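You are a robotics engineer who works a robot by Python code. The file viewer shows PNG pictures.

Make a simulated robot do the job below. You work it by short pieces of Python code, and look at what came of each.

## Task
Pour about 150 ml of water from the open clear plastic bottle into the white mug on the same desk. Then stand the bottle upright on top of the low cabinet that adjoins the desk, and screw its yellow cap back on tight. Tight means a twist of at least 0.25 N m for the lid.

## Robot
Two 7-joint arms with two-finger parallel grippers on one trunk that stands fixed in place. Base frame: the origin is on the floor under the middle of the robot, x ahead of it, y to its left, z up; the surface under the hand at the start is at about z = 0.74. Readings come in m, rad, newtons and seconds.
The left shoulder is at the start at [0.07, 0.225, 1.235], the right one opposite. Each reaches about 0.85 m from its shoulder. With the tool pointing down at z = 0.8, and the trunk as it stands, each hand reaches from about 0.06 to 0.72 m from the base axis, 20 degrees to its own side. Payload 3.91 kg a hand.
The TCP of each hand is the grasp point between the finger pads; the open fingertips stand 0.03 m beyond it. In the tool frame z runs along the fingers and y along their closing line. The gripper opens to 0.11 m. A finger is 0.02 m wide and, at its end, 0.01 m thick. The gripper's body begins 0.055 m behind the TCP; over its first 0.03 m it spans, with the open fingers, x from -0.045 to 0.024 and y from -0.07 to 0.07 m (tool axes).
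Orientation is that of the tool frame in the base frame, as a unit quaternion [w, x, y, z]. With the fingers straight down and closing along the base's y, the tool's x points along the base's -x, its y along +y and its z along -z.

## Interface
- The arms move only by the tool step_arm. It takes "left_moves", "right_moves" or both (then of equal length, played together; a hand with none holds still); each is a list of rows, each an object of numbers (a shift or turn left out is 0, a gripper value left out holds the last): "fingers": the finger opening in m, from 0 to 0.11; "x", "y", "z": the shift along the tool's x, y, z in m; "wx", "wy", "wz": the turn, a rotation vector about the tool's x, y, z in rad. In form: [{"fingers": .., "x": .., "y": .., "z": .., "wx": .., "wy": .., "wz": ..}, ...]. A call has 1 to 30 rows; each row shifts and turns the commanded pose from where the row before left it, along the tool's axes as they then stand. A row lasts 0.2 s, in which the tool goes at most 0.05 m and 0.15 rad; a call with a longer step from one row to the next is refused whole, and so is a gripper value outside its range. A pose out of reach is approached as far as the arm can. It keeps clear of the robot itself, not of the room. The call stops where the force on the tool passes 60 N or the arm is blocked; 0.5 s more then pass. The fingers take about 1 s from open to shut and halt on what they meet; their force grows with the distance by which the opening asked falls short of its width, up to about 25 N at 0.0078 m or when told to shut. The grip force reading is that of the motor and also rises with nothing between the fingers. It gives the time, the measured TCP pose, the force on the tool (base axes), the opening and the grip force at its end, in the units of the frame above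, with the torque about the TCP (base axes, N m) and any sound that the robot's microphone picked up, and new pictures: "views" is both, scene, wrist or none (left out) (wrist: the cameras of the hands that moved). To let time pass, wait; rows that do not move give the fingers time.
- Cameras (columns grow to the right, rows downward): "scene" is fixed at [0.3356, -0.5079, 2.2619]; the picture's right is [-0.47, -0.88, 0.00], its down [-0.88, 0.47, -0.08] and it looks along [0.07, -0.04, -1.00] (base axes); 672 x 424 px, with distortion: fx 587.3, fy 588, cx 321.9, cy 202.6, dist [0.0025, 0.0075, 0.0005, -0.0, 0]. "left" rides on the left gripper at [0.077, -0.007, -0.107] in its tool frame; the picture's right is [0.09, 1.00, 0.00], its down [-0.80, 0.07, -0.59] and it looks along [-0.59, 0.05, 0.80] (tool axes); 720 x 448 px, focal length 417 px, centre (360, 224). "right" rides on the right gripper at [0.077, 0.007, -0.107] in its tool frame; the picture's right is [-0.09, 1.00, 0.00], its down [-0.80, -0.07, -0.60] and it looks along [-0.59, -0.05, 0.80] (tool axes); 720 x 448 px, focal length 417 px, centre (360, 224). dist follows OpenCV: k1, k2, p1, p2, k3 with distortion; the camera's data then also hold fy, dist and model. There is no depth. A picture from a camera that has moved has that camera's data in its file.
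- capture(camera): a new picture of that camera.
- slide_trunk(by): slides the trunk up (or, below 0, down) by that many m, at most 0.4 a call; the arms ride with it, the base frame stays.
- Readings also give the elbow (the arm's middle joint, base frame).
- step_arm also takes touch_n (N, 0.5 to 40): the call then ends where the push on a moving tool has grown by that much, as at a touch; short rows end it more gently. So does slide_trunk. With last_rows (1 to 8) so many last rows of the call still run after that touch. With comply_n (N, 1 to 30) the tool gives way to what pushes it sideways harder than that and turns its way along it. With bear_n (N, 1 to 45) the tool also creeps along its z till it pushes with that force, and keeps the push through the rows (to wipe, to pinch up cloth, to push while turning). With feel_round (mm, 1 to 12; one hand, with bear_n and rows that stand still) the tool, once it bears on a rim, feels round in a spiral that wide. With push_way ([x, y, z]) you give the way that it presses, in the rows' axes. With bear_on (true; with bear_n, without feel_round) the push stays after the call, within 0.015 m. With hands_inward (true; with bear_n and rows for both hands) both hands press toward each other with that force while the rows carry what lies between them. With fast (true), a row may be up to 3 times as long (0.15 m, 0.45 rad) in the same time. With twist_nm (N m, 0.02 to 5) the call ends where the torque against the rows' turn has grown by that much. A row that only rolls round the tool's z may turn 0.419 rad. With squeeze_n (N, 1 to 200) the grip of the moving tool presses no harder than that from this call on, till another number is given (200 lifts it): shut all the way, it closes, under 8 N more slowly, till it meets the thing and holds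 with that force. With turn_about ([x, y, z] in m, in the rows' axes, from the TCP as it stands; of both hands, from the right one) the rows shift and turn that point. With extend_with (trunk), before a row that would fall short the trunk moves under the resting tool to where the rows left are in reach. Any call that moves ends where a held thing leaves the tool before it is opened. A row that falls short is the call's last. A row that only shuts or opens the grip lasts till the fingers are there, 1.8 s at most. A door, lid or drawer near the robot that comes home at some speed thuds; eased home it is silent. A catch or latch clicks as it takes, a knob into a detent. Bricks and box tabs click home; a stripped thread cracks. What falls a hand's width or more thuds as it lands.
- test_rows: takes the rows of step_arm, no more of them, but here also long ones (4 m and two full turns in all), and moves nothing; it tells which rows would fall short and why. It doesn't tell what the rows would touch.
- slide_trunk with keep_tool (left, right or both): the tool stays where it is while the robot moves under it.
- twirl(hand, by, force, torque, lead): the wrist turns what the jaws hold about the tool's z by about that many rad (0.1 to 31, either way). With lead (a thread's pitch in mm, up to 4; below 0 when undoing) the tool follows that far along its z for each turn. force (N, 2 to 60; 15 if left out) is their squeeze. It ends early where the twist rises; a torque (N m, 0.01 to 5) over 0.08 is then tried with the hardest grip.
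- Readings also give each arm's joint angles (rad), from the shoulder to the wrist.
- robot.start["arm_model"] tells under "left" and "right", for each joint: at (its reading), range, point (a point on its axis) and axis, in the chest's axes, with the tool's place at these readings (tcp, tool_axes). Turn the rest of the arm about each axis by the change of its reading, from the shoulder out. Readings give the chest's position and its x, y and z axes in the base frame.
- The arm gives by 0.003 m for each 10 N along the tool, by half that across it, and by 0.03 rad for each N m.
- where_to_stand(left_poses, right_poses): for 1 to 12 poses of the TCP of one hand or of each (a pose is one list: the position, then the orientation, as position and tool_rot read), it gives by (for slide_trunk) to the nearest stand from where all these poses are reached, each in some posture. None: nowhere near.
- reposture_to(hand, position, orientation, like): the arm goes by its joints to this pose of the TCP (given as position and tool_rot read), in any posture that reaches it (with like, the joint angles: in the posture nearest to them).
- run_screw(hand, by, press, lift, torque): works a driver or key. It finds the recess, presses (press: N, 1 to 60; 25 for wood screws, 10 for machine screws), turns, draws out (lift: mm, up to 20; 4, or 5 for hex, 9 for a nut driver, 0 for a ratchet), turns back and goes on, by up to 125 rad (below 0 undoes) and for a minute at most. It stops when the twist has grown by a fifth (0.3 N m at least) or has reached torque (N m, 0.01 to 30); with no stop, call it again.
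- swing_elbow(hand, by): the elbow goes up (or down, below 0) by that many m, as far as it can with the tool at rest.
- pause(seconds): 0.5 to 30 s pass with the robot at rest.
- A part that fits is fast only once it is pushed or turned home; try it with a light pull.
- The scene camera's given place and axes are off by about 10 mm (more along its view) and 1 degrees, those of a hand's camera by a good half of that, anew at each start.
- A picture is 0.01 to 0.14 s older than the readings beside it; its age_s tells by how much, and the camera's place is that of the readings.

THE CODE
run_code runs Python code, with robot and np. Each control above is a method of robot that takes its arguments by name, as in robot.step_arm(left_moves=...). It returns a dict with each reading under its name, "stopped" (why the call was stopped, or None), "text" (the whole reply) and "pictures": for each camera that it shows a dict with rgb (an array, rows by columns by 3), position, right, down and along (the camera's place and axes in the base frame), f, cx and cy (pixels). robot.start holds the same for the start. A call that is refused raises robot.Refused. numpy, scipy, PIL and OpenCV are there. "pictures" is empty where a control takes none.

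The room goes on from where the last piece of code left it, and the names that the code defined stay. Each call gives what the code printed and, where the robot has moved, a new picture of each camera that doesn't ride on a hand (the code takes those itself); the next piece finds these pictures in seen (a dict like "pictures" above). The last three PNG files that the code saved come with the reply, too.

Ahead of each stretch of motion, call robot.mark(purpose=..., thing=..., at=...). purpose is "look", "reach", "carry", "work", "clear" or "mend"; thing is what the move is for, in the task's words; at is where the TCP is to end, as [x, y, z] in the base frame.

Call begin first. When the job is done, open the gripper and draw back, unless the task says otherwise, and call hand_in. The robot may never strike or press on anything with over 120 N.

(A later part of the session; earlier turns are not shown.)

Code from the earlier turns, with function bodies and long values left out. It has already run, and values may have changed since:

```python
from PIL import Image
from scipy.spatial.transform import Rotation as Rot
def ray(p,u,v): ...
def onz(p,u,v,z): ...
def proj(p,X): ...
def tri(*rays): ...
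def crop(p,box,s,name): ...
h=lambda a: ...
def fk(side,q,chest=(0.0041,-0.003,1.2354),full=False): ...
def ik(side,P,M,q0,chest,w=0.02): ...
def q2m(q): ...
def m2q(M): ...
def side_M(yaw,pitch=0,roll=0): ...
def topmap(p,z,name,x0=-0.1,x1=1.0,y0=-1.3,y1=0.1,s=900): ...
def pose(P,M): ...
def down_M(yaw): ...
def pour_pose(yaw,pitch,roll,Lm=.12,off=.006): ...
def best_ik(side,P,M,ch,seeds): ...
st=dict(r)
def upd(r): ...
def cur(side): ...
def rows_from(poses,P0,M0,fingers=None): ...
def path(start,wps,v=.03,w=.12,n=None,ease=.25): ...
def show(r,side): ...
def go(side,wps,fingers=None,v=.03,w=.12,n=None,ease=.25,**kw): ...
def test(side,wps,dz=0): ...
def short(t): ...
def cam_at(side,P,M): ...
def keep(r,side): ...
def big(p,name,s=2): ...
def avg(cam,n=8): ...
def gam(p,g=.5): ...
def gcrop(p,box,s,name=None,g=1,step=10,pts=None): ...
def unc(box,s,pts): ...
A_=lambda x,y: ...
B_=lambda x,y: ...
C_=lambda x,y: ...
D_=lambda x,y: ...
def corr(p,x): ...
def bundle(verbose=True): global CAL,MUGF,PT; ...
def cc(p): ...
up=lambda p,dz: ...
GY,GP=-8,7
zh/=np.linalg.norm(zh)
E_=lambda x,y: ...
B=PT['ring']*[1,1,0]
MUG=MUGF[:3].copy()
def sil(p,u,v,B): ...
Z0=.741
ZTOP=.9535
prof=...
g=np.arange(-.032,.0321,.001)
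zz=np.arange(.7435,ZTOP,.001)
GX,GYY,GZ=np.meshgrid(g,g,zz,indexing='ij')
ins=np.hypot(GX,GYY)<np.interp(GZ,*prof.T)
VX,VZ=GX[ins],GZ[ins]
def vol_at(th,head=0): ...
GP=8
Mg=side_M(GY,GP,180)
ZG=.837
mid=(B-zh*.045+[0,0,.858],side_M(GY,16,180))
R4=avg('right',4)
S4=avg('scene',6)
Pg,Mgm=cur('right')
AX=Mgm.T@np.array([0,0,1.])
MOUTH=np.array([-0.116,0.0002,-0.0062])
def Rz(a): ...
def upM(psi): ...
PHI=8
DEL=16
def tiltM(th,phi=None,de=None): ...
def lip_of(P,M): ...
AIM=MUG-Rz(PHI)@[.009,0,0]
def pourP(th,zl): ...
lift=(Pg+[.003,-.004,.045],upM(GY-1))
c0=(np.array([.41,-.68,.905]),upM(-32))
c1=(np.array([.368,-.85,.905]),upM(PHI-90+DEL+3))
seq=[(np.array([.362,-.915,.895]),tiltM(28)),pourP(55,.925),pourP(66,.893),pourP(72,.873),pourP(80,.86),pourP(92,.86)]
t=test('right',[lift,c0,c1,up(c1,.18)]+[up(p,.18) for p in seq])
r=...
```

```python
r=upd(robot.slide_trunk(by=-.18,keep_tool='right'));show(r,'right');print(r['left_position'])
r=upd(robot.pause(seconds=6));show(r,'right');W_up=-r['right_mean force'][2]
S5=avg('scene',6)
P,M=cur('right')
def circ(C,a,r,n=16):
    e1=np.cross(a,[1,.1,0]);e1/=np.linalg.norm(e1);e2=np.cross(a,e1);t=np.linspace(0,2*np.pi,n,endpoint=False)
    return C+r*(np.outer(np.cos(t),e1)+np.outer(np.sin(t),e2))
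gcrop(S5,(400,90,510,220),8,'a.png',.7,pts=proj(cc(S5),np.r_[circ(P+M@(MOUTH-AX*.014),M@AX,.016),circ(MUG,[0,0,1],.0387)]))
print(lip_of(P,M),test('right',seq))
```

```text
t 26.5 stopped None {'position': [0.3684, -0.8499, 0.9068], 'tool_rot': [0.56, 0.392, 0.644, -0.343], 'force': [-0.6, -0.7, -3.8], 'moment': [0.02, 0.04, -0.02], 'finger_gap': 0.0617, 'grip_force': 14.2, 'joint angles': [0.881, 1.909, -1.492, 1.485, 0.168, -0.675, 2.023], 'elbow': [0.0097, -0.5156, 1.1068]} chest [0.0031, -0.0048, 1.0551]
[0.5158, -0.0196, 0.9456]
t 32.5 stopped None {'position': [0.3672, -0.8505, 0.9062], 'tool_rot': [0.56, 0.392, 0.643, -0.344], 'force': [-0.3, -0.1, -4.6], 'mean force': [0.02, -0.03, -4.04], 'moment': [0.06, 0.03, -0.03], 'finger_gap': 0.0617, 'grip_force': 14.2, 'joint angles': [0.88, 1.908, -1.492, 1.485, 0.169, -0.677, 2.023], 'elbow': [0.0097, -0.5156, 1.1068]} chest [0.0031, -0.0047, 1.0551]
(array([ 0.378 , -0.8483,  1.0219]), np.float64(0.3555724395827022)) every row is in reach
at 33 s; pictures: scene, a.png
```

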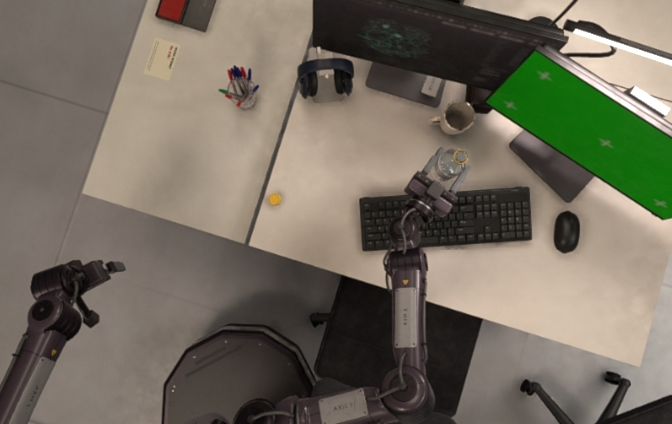

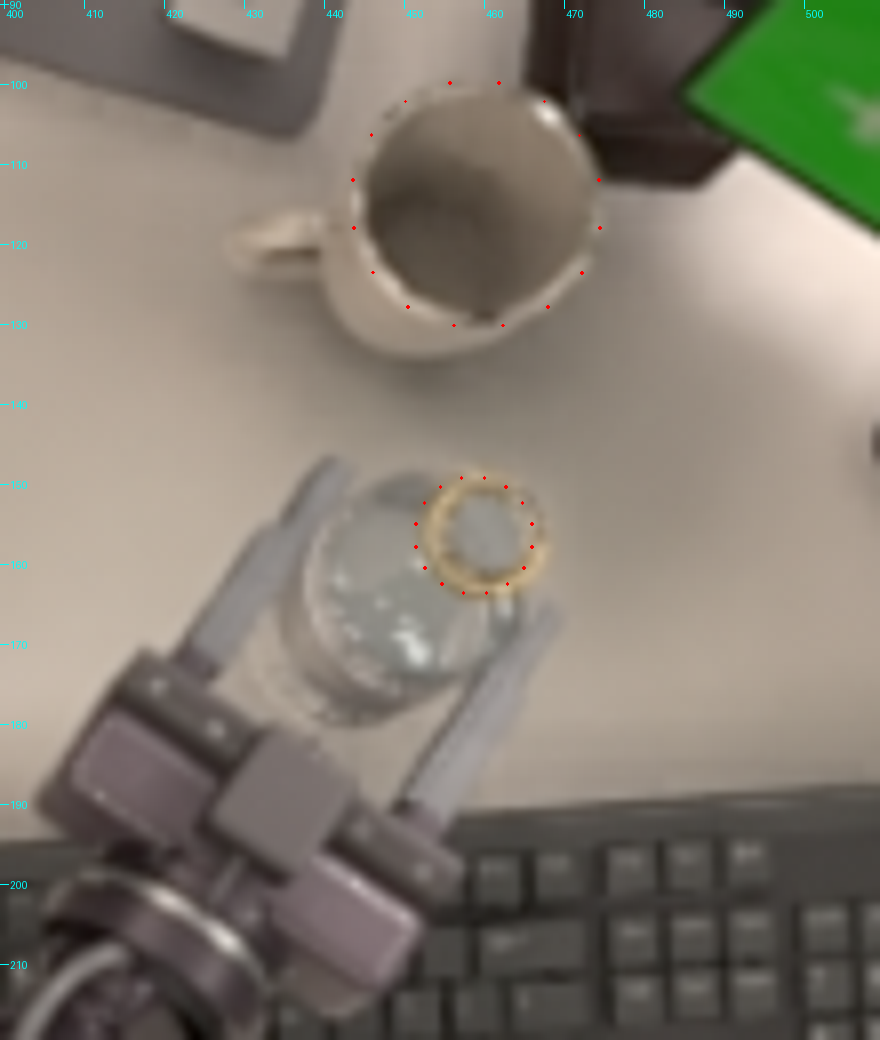

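```python
AIM=AIM+[.001,.002,0]
seq=[(np.array([.362,-.915,.895]),tiltM(28)),pourP(55,.925),pourP(64,.898),pourP(70,.879)]
robot.mark(purpose='work',thing='pour water from the bottle into the white mug',at=pourP(85,.86)[0].tolist())
r=go('right',seq,v=.02,w=.06)
S6=avg('scene',6);R6=avg('right',4)
r=upd(robot.pause(seconds=4));show(r,'right')
def pourview(S,name):
    P,M=cur('right');l,th=lip_of(P,M);print('lip',l,'tilt',th)
    im1=gcrop(S,(420,85,510,215),7,None,.7,pts=proj(cc(S),np.r_[circ(P+M@(MOUTH-AX*.014),M@AX,.016,8),[l],[[l[0],l[1],MUG[2]]]]))
    im2=gcrop(S,(420,85,510,215),7,None,.7)
    im=Image.new('RGB',(im1.width*2,im1.height));im.paste(im1,(0,0));im.paste(im2,(im1.width,0));im.save(name)
pourview(S6,'a.png');big(R6,'b.png')
```

```text
t 38.3 stopped None {'position': [0.3469, -0.9629, 0.8521], 'tool_rot': [0.125, 0.091, 0.804, -0.574], 'force': [0.7, 0.6, -4.0], 'moment': [0.05, -0.02, -0.04], 'finger_gap': 0.062, 'grip_force': 14.3, 'joint angles': [0.836, 1.503, -1.222, 0.764, -0.274, -0.597, 0.88], 'elbow': [0.1019, -0.5215, 1.0343]} chest [0.0035, -0.0051, 1.0551]
  > right joints allow a turn about the tool's z of: [2.269, -4.014]
t 43.0 stopped None {'position': [0.3471, -0.9628, 0.8522], 'tool_rot': [0.125, 0.09, 0.804, -0.574], 'force': [0.5, 0.2, -4.5], 'mean force': [-0.07, -0.05, -3.93], 'moment': [0.04, -0.06, -0.02], 'finger_gap': 0.062, 'grip_force': 14.9, 'joint angles': [0.836, 1.503, -1.222, 0.764, -0.274, -0.597, 0.88], 'elbow': [0.1019, -0.5215, 1.0343]} chest [0.0035, -0.0052, 1.0551]
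lip [ 0.4611 -0.9564  0.878 ] tilt 69.95586226579802
at 43 s; pictures: scene, a.png, b.png
```

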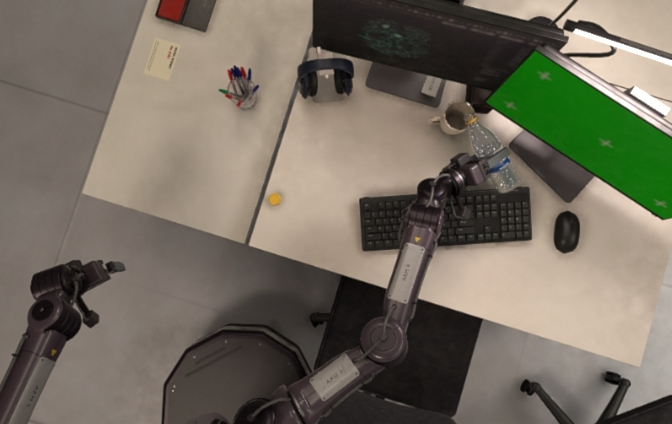

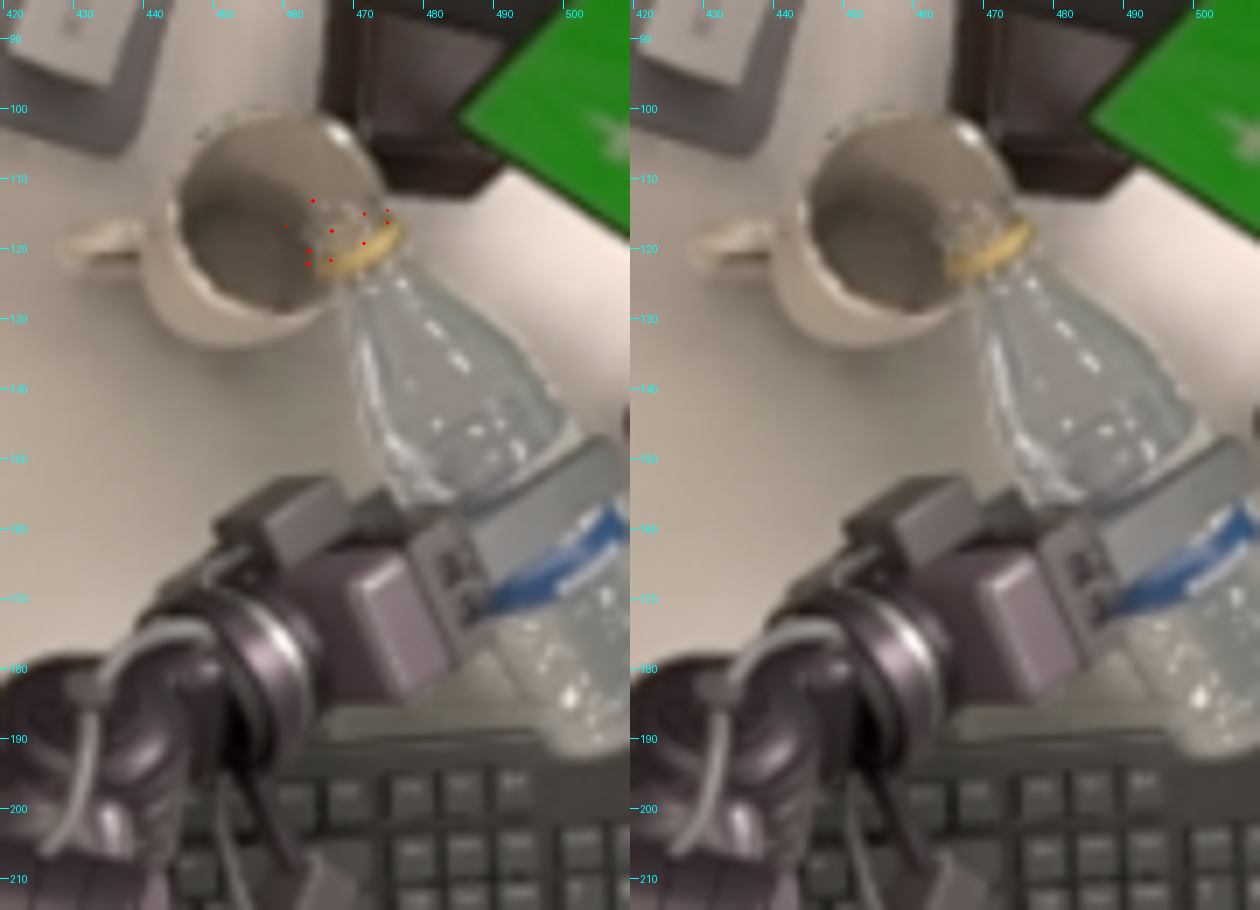

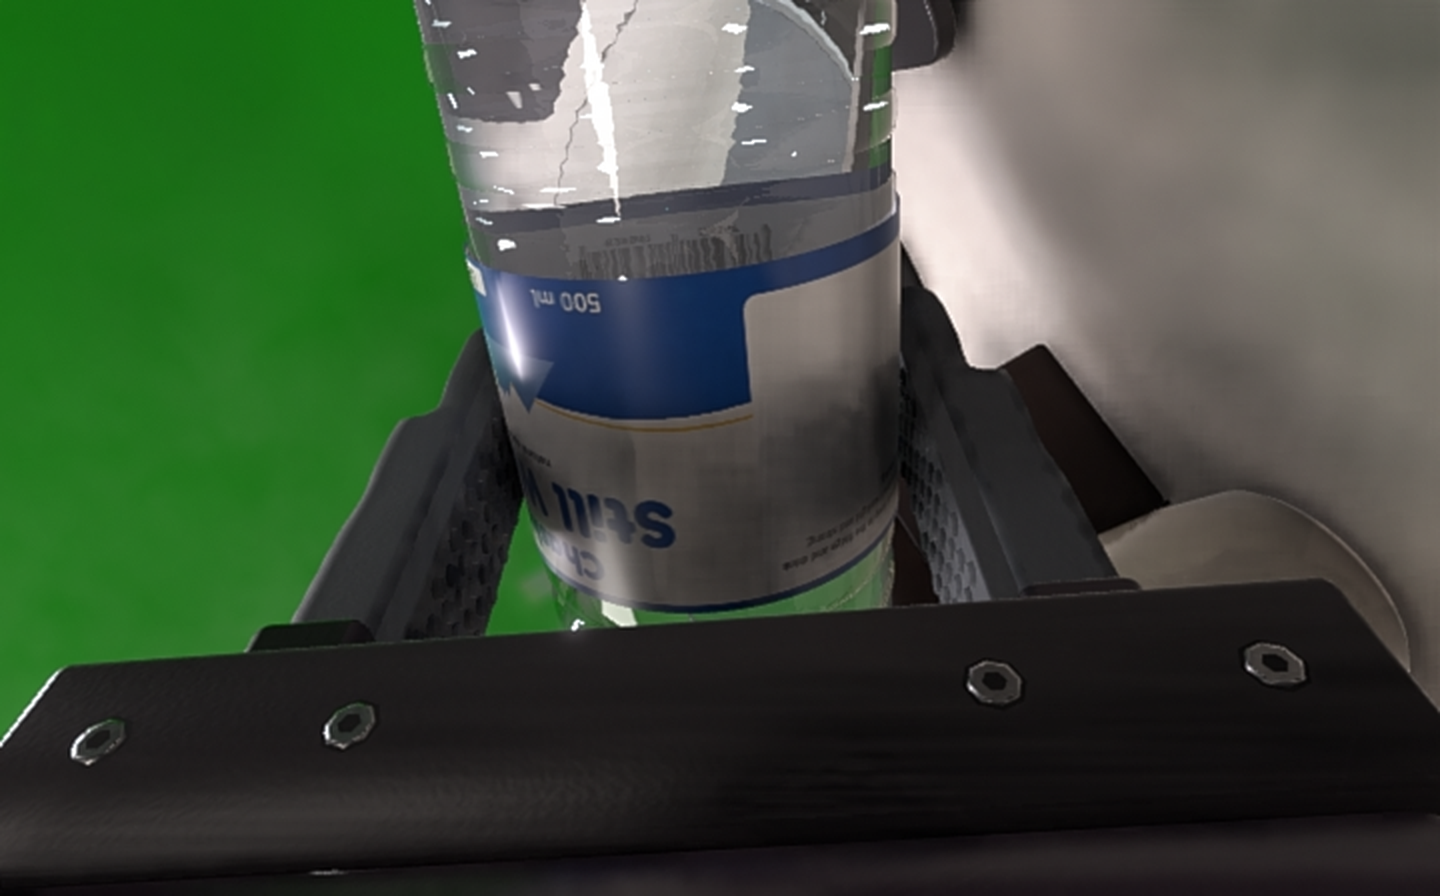

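```python
zl_of=lambda th: float(np.interp(th,[55,64,70,76,80],[.925,.898,.879,.865,.862]))
TH=70
def tilt_to(th1,n,still=0):
    global TH
    ths=np.linspace(TH,th1,n+1); ps=[pourP(t,zl_of(t)) for t in ths]
    rows=rows_from(ps[1:],*ps[0])+[{}]*still
    r=upd(robot.step_arm(right_moves=rows));show(r,'right');TH=th1;return r
r=tilt_to(81,18)
Sa=avg('scene',3);pourview(Sa,'a.png')
for s_ in (1.5,3):
    r=upd(robot.pause(seconds=s_));print(r['time'],r['right_mean force'],r['right_moment'])
Sb=avg('scene',4);pourview(Sb,'b.png');R7=avg('right',3);big(R7,'c.png')
```

```text
t 46.9 stopped None {'position': [0.3433, -0.962, 0.8568], 'tool_rot': [0.05, 0.033, 0.805, -0.59], 'force': [0.0, 0.0, -3.4], 'moment': [0.06, -0.08, -0.02], 'finger_gap': 0.062, 'grip_force': 14.4, 'joint angles': [0.874, 1.484, -1.22, 0.742, -0.298, -0.658, 0.674], 'elbow': [0.1086, -0.5203, 1.034]} chest [0.0035, -0.0051, 1.0551]
  > right joints allow a turn about the tool's z of: [2.443, -3.84]
lip [ 0.4601 -0.9551  0.8605] tilt 80.91108550953889
49.0 [-0.22, -0.15, -3.8] [0.05, -0.08, 0.03]
52.1 [0.17, -0.14, -3.78] [0.02, -0.06, 0.01]
lip [ 0.46   -0.9551  0.8605] tilt 80.91108550953889
at 53 s; pictures: scene, a.png, b.png, c.png
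```

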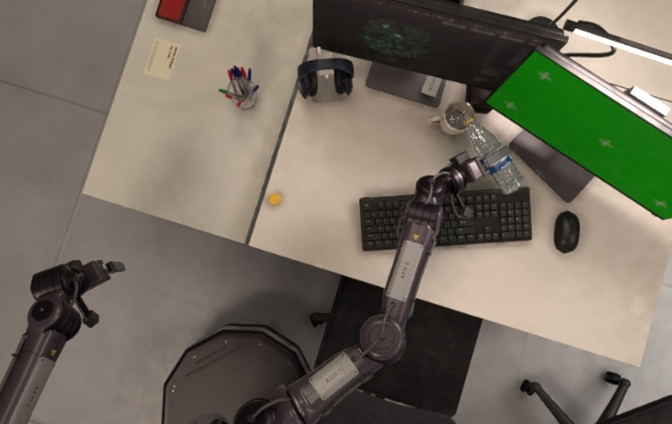

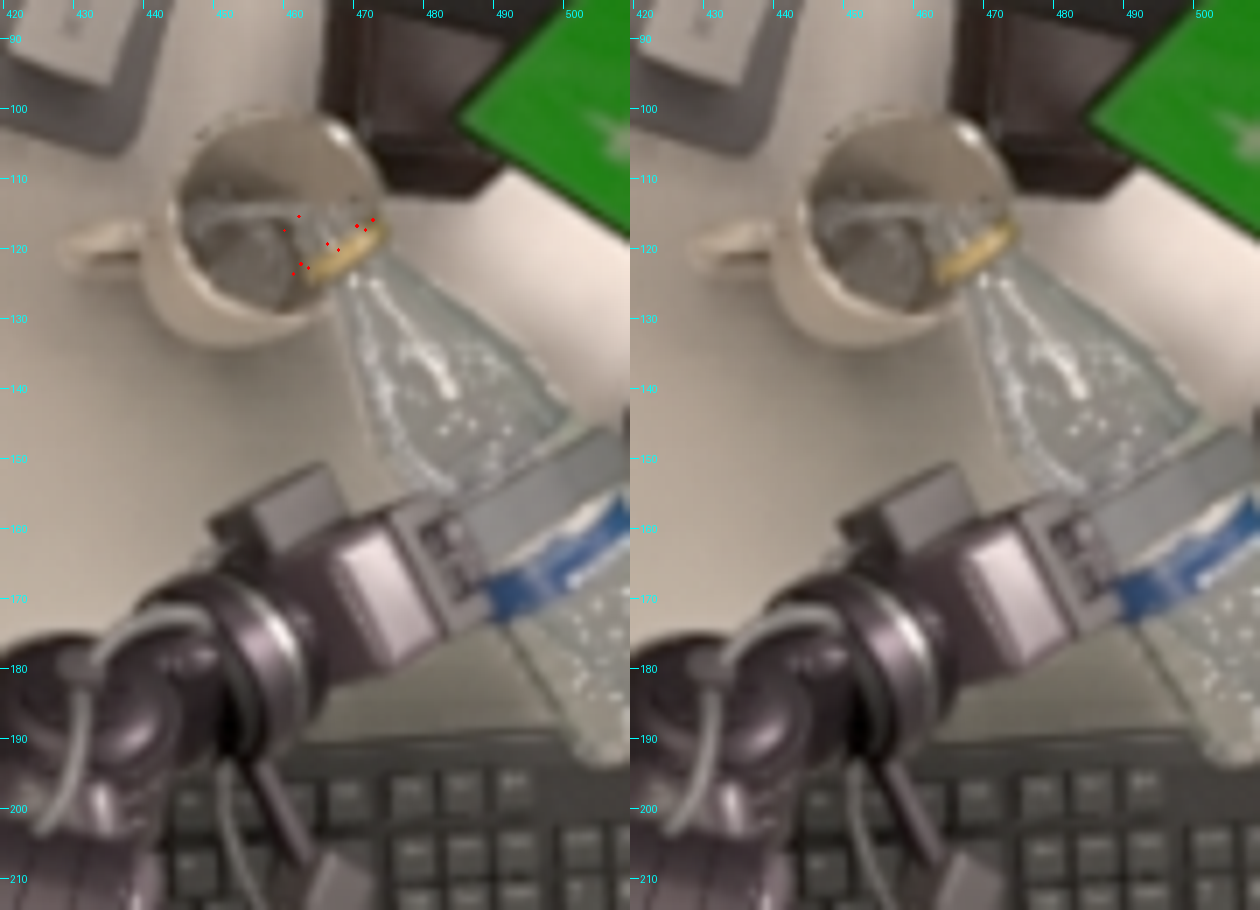

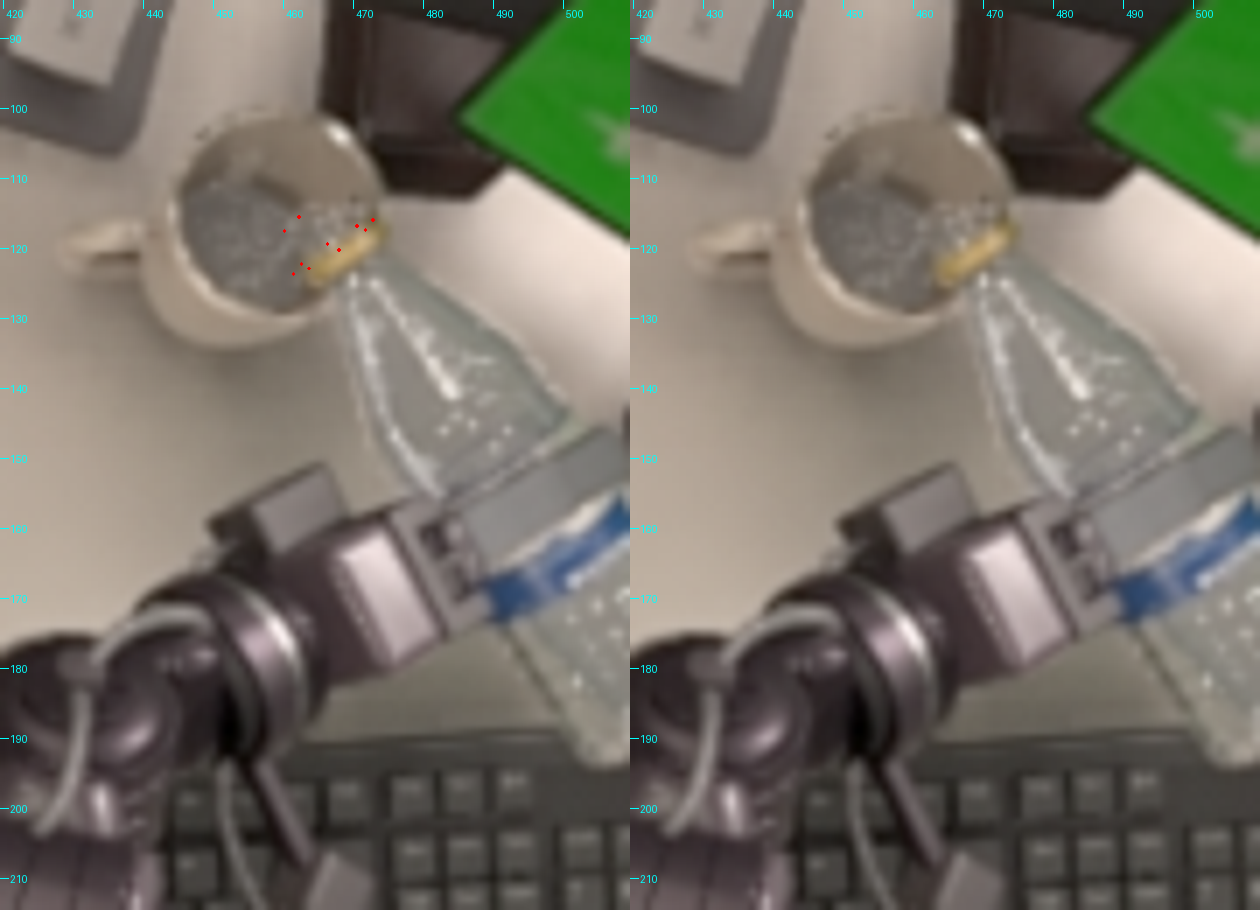

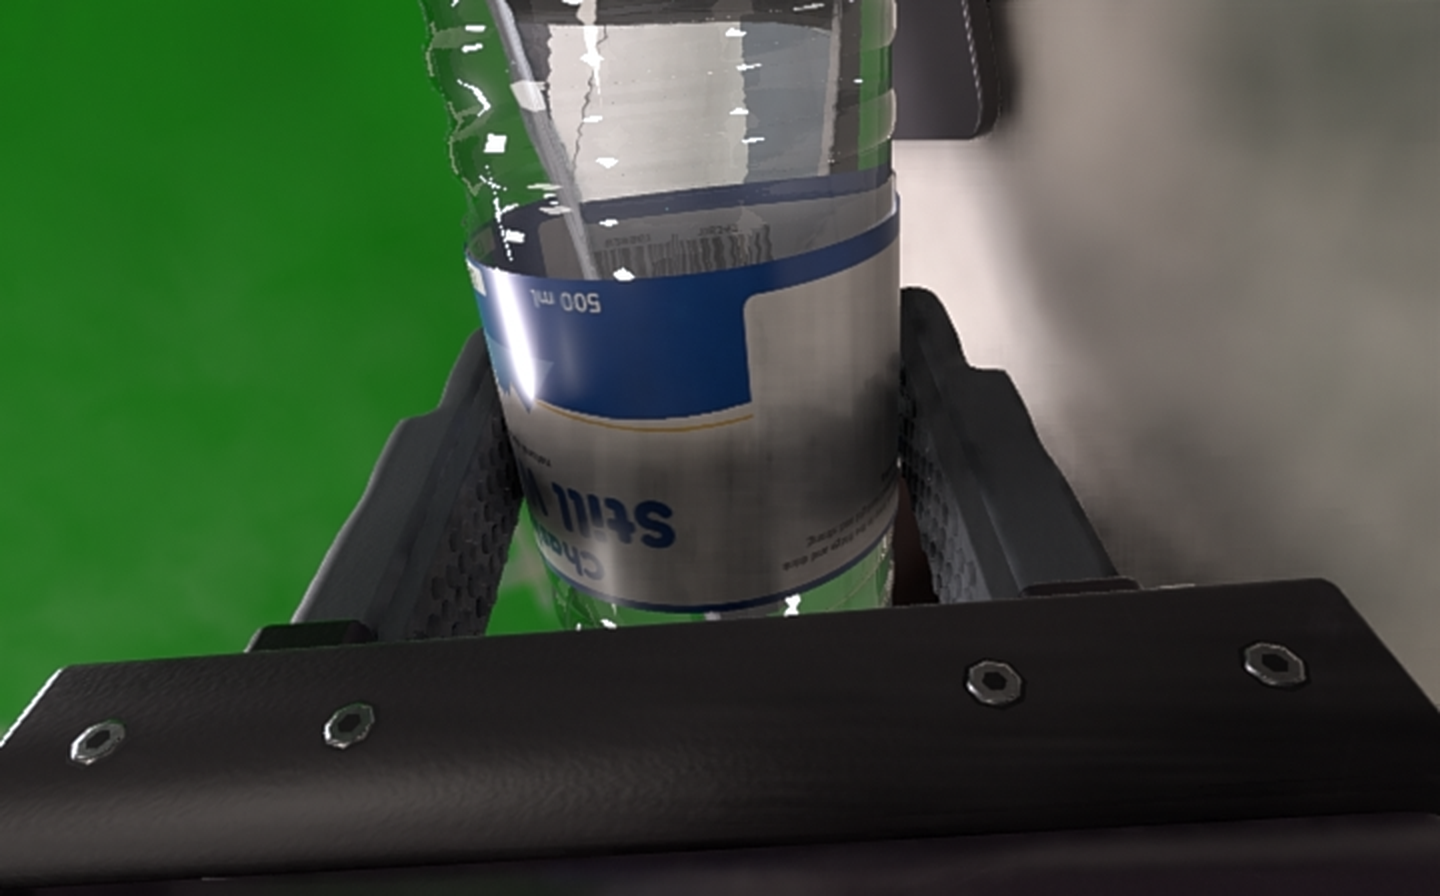

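```python
r=tilt_to(85.3,18)
Sa=avg('scene',2);pourview(Sa,'a.png')
for s_ in (2.5,6):
    r=upd(robot.pause(seconds=s_));print(r['time'],r['right_mean force'],r['right_moment'])
Sb=avg('scene',4);pourview(Sb,'b.png');R8=avg('right',3);big(R8,'c.png')
```

```text
t 59.4 stopped None {'position': [0.3423, -0.9625, 0.8677], 'tool_rot': [0.022, 0.012, 0.804, -0.594], 'force': [-0.4, 0.3, -2.6], 'moment': [0.03, -0.04, -0.02], 'finger_gap': 0.062, 'grip_force': 14.2, 'joint angles': [0.899, 1.485, -1.213, 0.747, -0.314, -0.689, 0.581], 'elbow': [0.1076, -0.5194, 1.0337]} chest [0.0034, -0.005, 1.0551]
  > right joints allow a turn about the tool's z of: [6.283, -3.665]
lip [ 0.4591 -0.9556  0.8631] tilt 84.94841035921854
62.4 [0.05, 0.03, -3.06] [0.02, -0.04, -0.02]
68.5 [0.06, 0.02, -2.77] [0.04, -0.02, 0.0]
lip [ 0.4594 -0.9557  0.8635] tilt 84.94841035921854
at 68 s; pictures: scene, a.png, b.png, c.png
```

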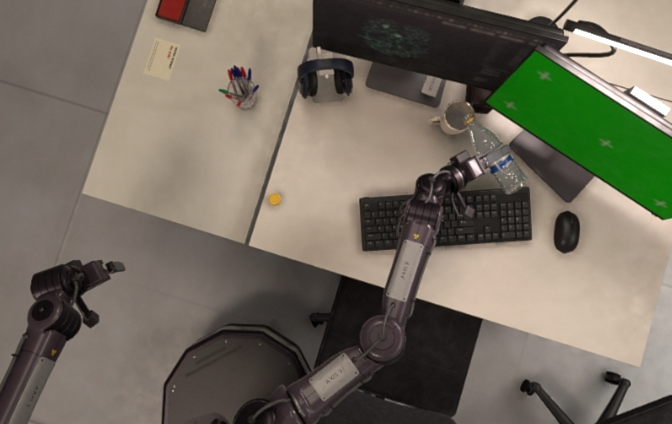

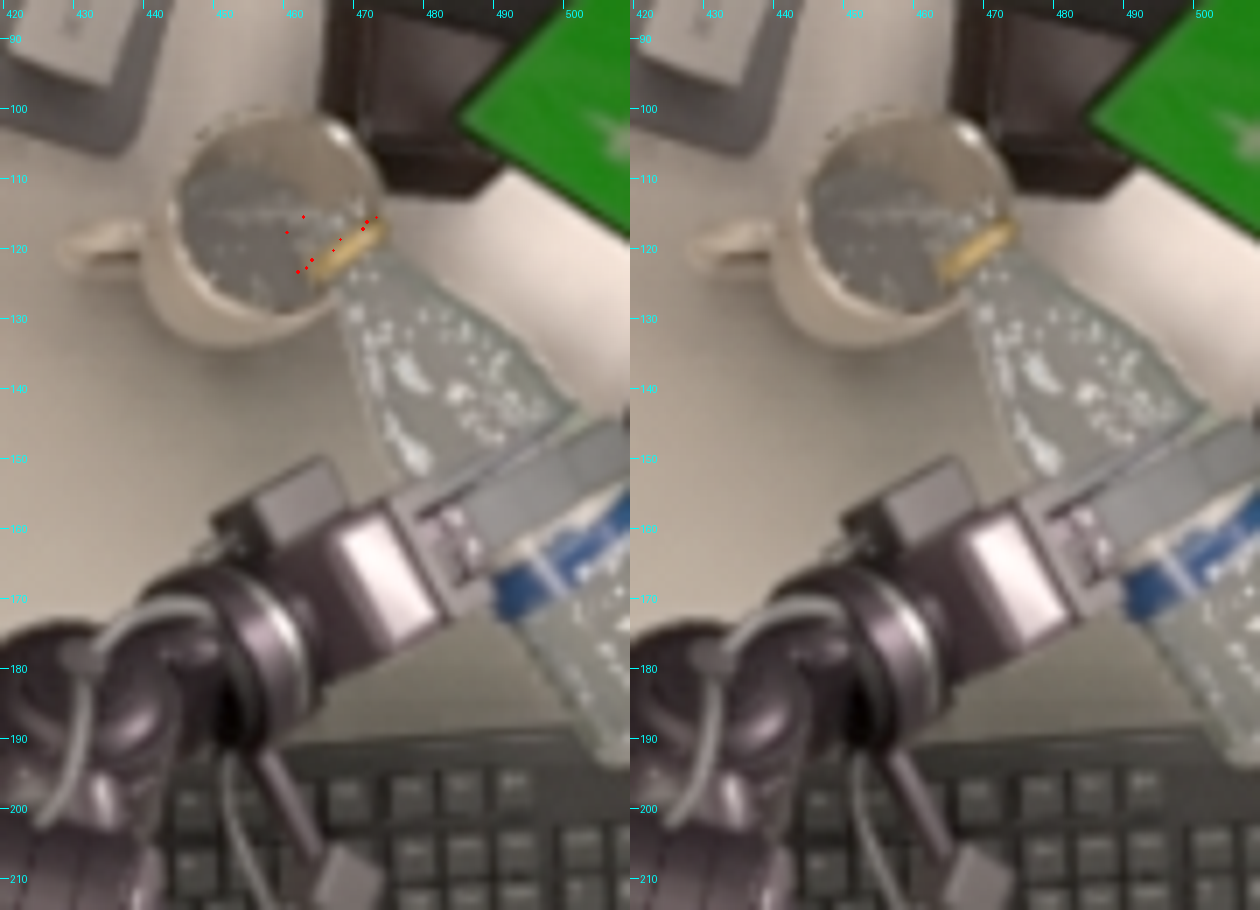

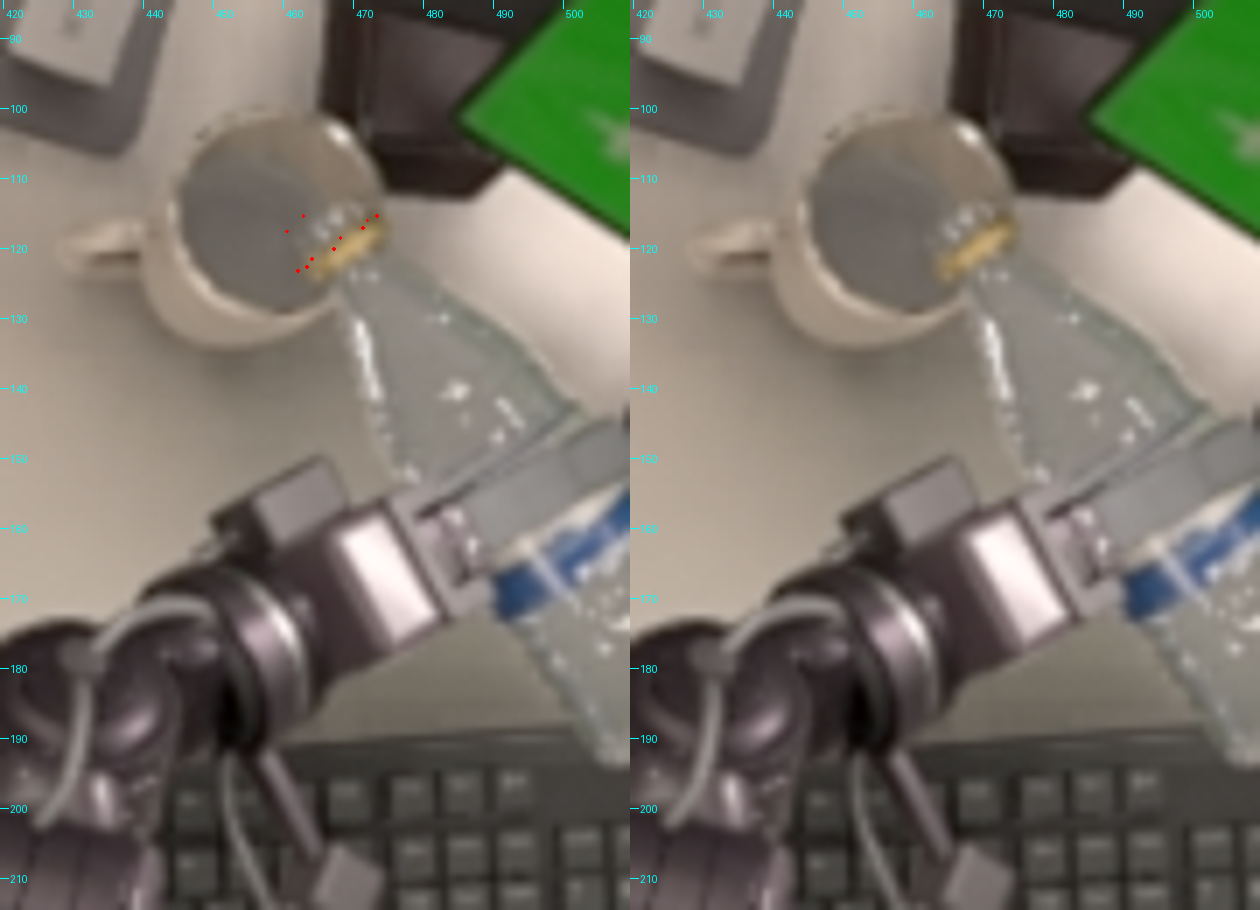

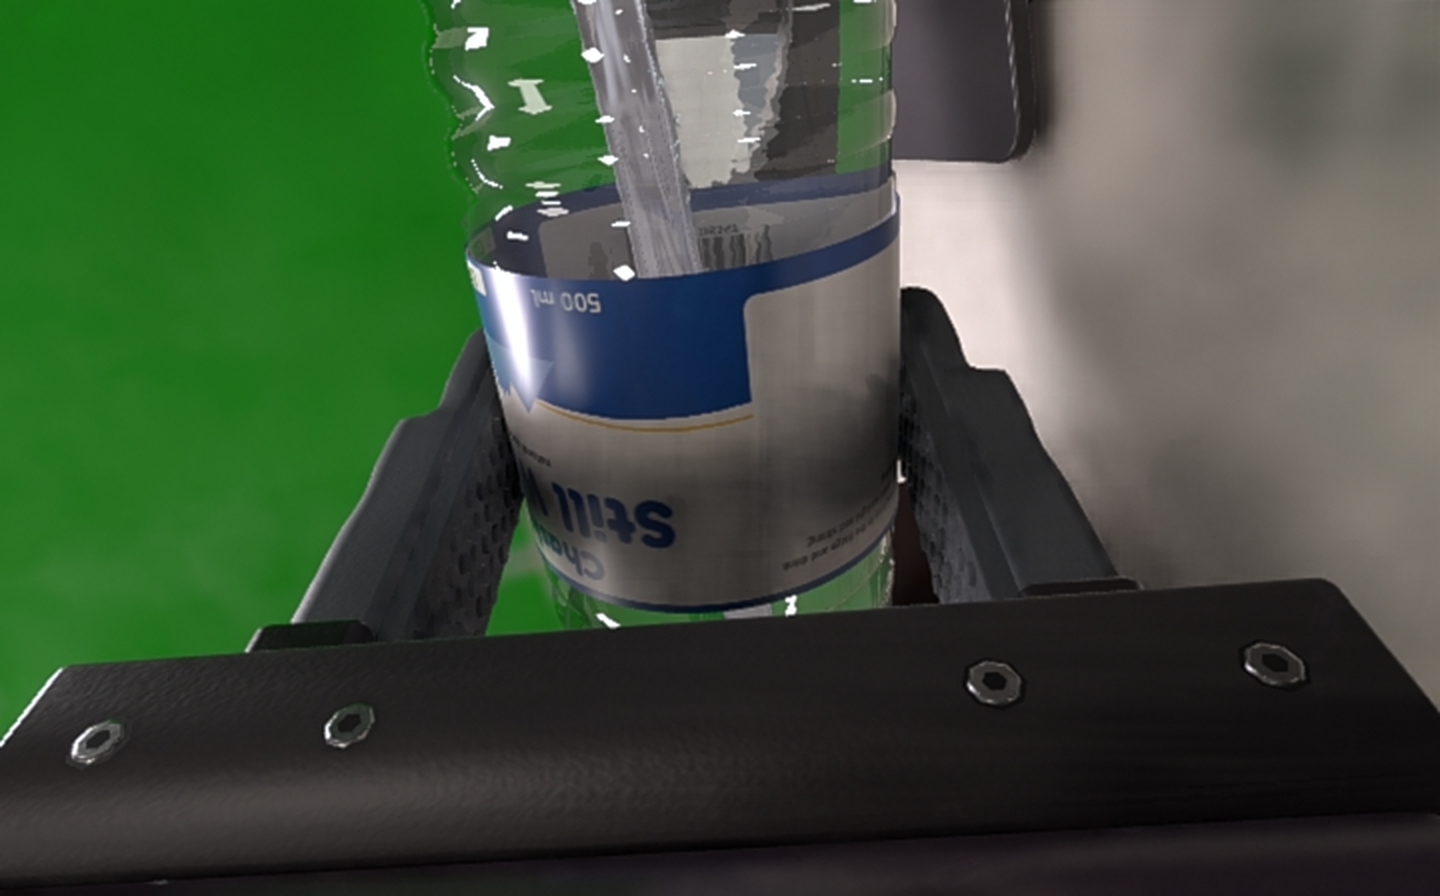

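```python
def cyl_hit(p,u,v,rad=.031,far=False):
    o,d=ray(cc(p),u,v);a=p['M']@AX;c=p['P']+p['M']@MOUTH
    oo=o-c;oo=oo-a*(oo@a);dd=d-a*(d@a);A=dd@dd;Bq=oo@dd;C=oo@oo-rad**2
    t=(-Bq+(1 if far else -1)*np.sqrt(Bq*Bq-A*C))/A;return o+t*d
def lat(p,u,v):
    o,d=ray(cc(p),u,v);a=p['M']@AX;c=p['P']+p['M']@MOUTH;n=np.cross(d,a);return (o-c)@n/np.linalg.norm(n)
print('edges',[round(lat(R8,*h(u)),4) for u in [(466,255),(899,200),(538,540),(897,520)]])
for p,near,far in ((R7,[(511,0),(558,150),(599,277)],[]),(R8,[(651,0),(678,140),(700,268),(773,612)],[(574,0),(606,150),(640,274)])):
    l,th=lip_of(p['P'],p['M']);zl=l[2]+.0012
    for u in near: z=cyl_hit(p,*h(u))[2];print(round(th,1),u,round(z-zl,4),vol_at(th,z-zl),398.6-vol_at(th,z-zl))
    for u in far: z=cyl_hit(p,*h(u),far=True)[2];print('far',u,round(z-zl,4),398.6-vol_at(th,z-zl))
```

```text
edges [np.float64(0.0315), np.float64(-0.033), np.float64(0.0309), np.float64(-0.0331)]
80.9 (511, 0) 0.0041 374.035 24.564999999999998
80.9 (558, 150) 0.0047 379.256 19.34400000000005
80.9 (599, 277) 0.005 382.58 16.02000000000004
84.9 (651, 0) 0.0014 259.656 138.94400000000002
84.9 (678, 140) 0.0014 260.55 138.05
84.9 (700, 268) 0.0018 264.785 133.815
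84.9 (773, 612) 0.0011 257.181 141.41900000000004
far (574, 0) 0.0012 140.92700000000002
far (606, 150) 0.0017 134.959
far (640, 274) 0.0008 144.627
at 68 s; pictures: none, as the robot has not moved
```

```python
r=tilt_to(86.35,4)
for s_ in (3,7):
    r=upd(robot.pause(seconds=s_));print(r['time'],r['right_mean force'],r['right_moment'])
Sb=avg('scene',4);pourview(Sb,'b.png');R9=avg('right',3);big(R9,'c.png')
```

```text
t 69.4 stopped None {'position': [0.3405, -0.9632, 0.8692], 'tool_rot': [0.012, 0.004, 0.803, -0.596], 'force': [1.3, -0.3, -2.8], 'moment': [0.03, -0.01, -0.02], 'finger_gap': 0.062, 'grip_force': 14.2, 'joint angles': [0.906, 1.489, -1.211, 0.749, -0.319, -0.696, 0.553], 'elbow': [0.1089, -0.5213, 1.0325]} chest [0.0034, -0.0049, 1.0552]
  > right joints allow a turn about the tool's z of: [2.618, -3.665]
72.5 [0.03, -0.03, -2.63] [0.03, 0.01, 0.0]
79.5 [-0.01, -0.01, -2.44] [0.05, -0.05, 0.01]
lip [ 0.4572 -0.9562  0.8616] tilt 86.43631794332369
at 80 s; pictures: scene, b.png, c.png
```

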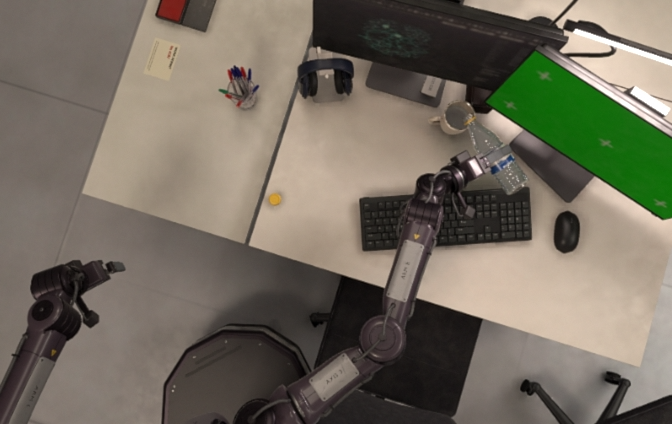

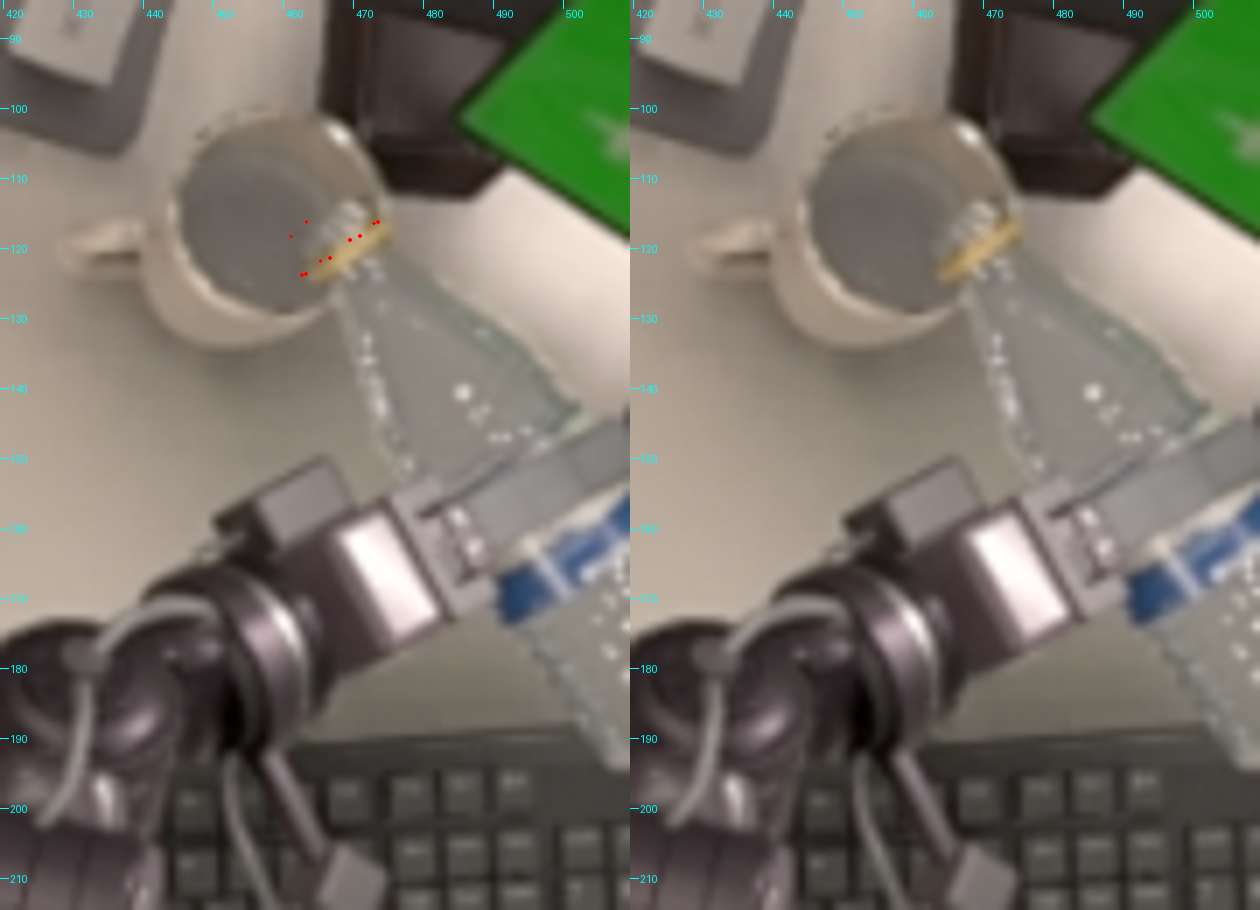

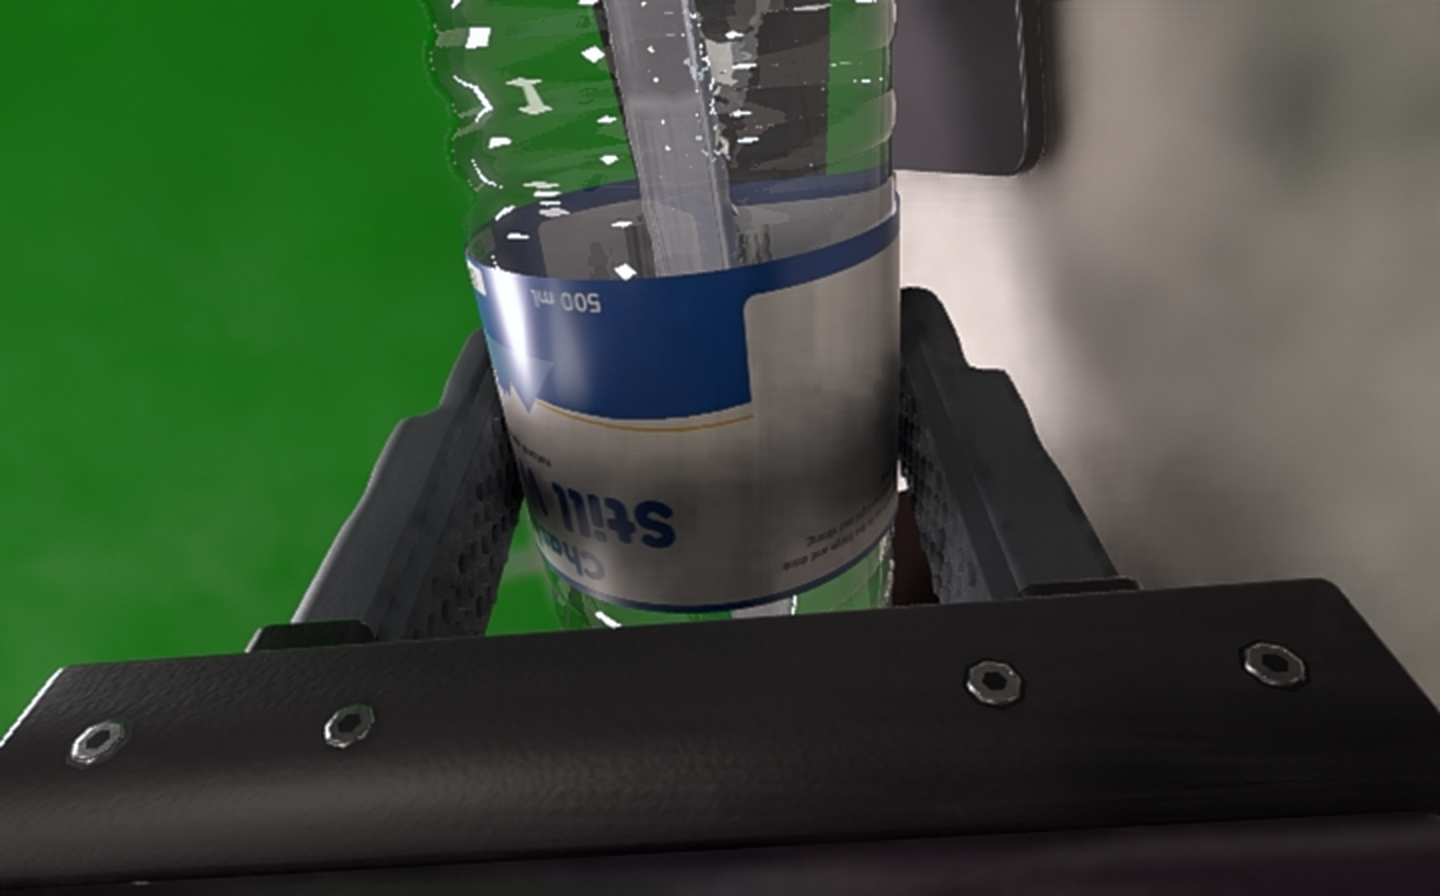

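```python
ZC_=.6845
BP=np.array([.605,-.275,0]);PY=-10
def placeP(dz,psi=PY,BP_=None):
    M=upM(psi);b=BP if BP_ is None else BP_
    return b+[0,0,ZC_+(ZTOP-Z0)+dz]-M@MOUTH,M
back=[pourP(t,zl_of(t)) for t in (76,66,55)]+[(np.array([.365,-.91,.897]),tiltM(27)),(np.array([.40,-.83,.90]),upM(-62))]
carry=[(np.array([.51,-.62,.89]),upM(-40)),(np.array([.585,-.36,.878]),upM(-16)),placeP(.06),placeP(.012)]
print(test('right',back+carry+[placeP(0)]))
CAP=PT['cap'].copy()
Pp,Mp=placeP(0);zp=Rz(PY)@[1,0,0]
ret=[(Pp-zp*.07+[0,0,.04],side_M(PY,14,180)),(np.array([.51,-.34,.88]),side_M(PY,50,180))]
for cy in (-10,20,45,70,100):
    seq2=ret+[(CAP+[0,0,.09],down_M(cy)),(CAP+[0,0,.02],down_M(cy)),(CAP+[0.02,0.03,.17],down_M(cy)),(BP+[0,0,.95],down_M(cy)),(BP+[0,0,.92],down_M(cy)),(BP+[0,0,.92],down_M(cy-60))]
    print(cy,test('right',back+carry+[placeP(0)]+seq2))
for ly in (-30,-45,-60):
  for lp in (8,15,22):
    for roll in (180,0):
        zl=Rz(ly)@[1,0,0];Ml=side_M(ly,lp,roll)
        print(ly,lp,roll,short(test('left',[(BP-zl*.10+[0,0,.82],side_M(ly,lp+10,roll)),(BP-zl*.01+[0,0,.775],Ml)])))
print(st['left_joint angles'])
```

```text
every row is in reach
-10 right hand would fall short: row 18 (row 18: joint 5, 7 at its end (1 is at the shoulder); short by 0.001 m and 0.262 rad; another posture of the arm reaches the last pose; with extend_with the robot looks for a place from which the rows are in reach)
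20 every row is in reach
45 every row is in reach
70 every row is in reach
100 every row is in reach
-30 8 180 row 1, 2 (row 1: the arm would meet the robot's body; short by 0.126 m and 0.698 rad; another posture of the arm reaches t
-30 8 0 every row is in reach
-30 15 180 row 1, 2 (row 1: the arm would meet the robot's body; short by 0.126 m and 0.646 rad; another posture of the arm reaches t
-30 15 0 every row is in reach
-30 22 180 row 1, 2 (row 1: the arm would meet the robot's body; short by 0.141 m and 0.646 rad; another posture of the arm reaches t
-30 22 0 every row is in reach
-45 8 180 row 1, 2 (row 1: the arm would meet the robot's body; short by 0.107 m and 0.681 rad; another posture of the arm reaches t
-45 8 0 every row is in reach
-45 15 180 row 1, 2 (row 1: the arm would meet the robot's body; short by 0.112 m and 0.681 rad; another posture of the arm reaches t
-45 15 0 every row is in reach
-45 22 180 row 1, 2 (row 1: the arm would meet the robot's body; short by 0.12 m and 0.663 rad; another posture of the arm reaches th
-45 22 0 every row is in reach
-60 8 180 row 1, 2 (row 1: joint 3, 7 at its end ; short by 0.13 m and 0.96 rad; another posture of the arm re
-60 8 0 every row is in reach
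-60 15 180 row 1, 2 (row 1: joint 3, 7 at its end ; short by 0.134 m and 0.925 rad; another posture of the arm 
-60 15 0 every row is in reach
-60 22 180 row 1, 2 (row 1: joint 3, 7 at its end ; short by 0.135 m and 0.908 rad; another posture of the arm 
-60 22 0 every row is in reach
[2.52, -0.133, -2.48, 1.478, -0.545, 1.018, -2.997]
at 80 s; pictures: scene
```

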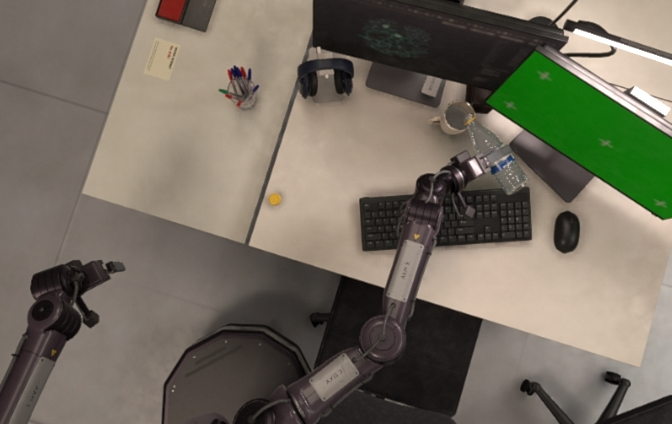

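```python
robot.mark(purpose='carry',thing='bottle to the top of the low cabinet',at=Pp.tolist())
r=go('right',back,v=.025,w=.09)
if r['stopped'] is None and test('right',carry).startswith('every'):
    r=go('right',carry,v=.033,w=.1)
S7=avg('scene',6);R10=avg('right',3);big(R10,'a.png');gcrop(S7,(400,70,540,180),8,'b.png',.7);L1=avg('left',3);big(L1,'c.png')
P,M=cur('right');print(M@AX,P+M@MOUTH)
```

```text
t 84.4 stopped None {'position': [0.4033, -0.8291, 0.8982], 'tool_rot': [0.563, 0.389, 0.647, -0.337], 'force': [0.1, 0.5, -1.5], 'moment': [0.03, 0.02, -0.03], 'finger_gap': 0.0615, 'grip_force': 14.2, 'joint angles': [0.85, 1.841, -1.431, 1.492, 0.152, -0.737, 2.004], 'elbow': [0.0268, -0.5217, 1.0976]} chest [0.0033, -0.0045, 1.0555]
  > right joints allow a turn about the tool's z of: [1.222, -6.283]
t 90.2 stopped None {'position': [0.5951, -0.2772, 0.7955], 'tool_rot': [0.656, 0.064, 0.75, -0.056], 'force': [-0.3, 0.8, -1.0], 'moment': [-0.02, 0.03, -0.01], 'finger_gap': 0.0615, 'grip_force': 14.1, 'joint angles': [0.747, 1.031, -1.484, 1.878, 0.935, -0.77, 0.901], 'elbow': [0.187, -0.4695, 0.93]} chest [0.0043, -0.0012, 1.0545]
  > right joints allow a turn about the tool's z of: [3.142, -4.363]
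[-0.0052  0.0028  1.    ] [ 0.6043 -0.2786  0.9113]
at 90 s; pictures: scene, a.png, b.png, c.png
```

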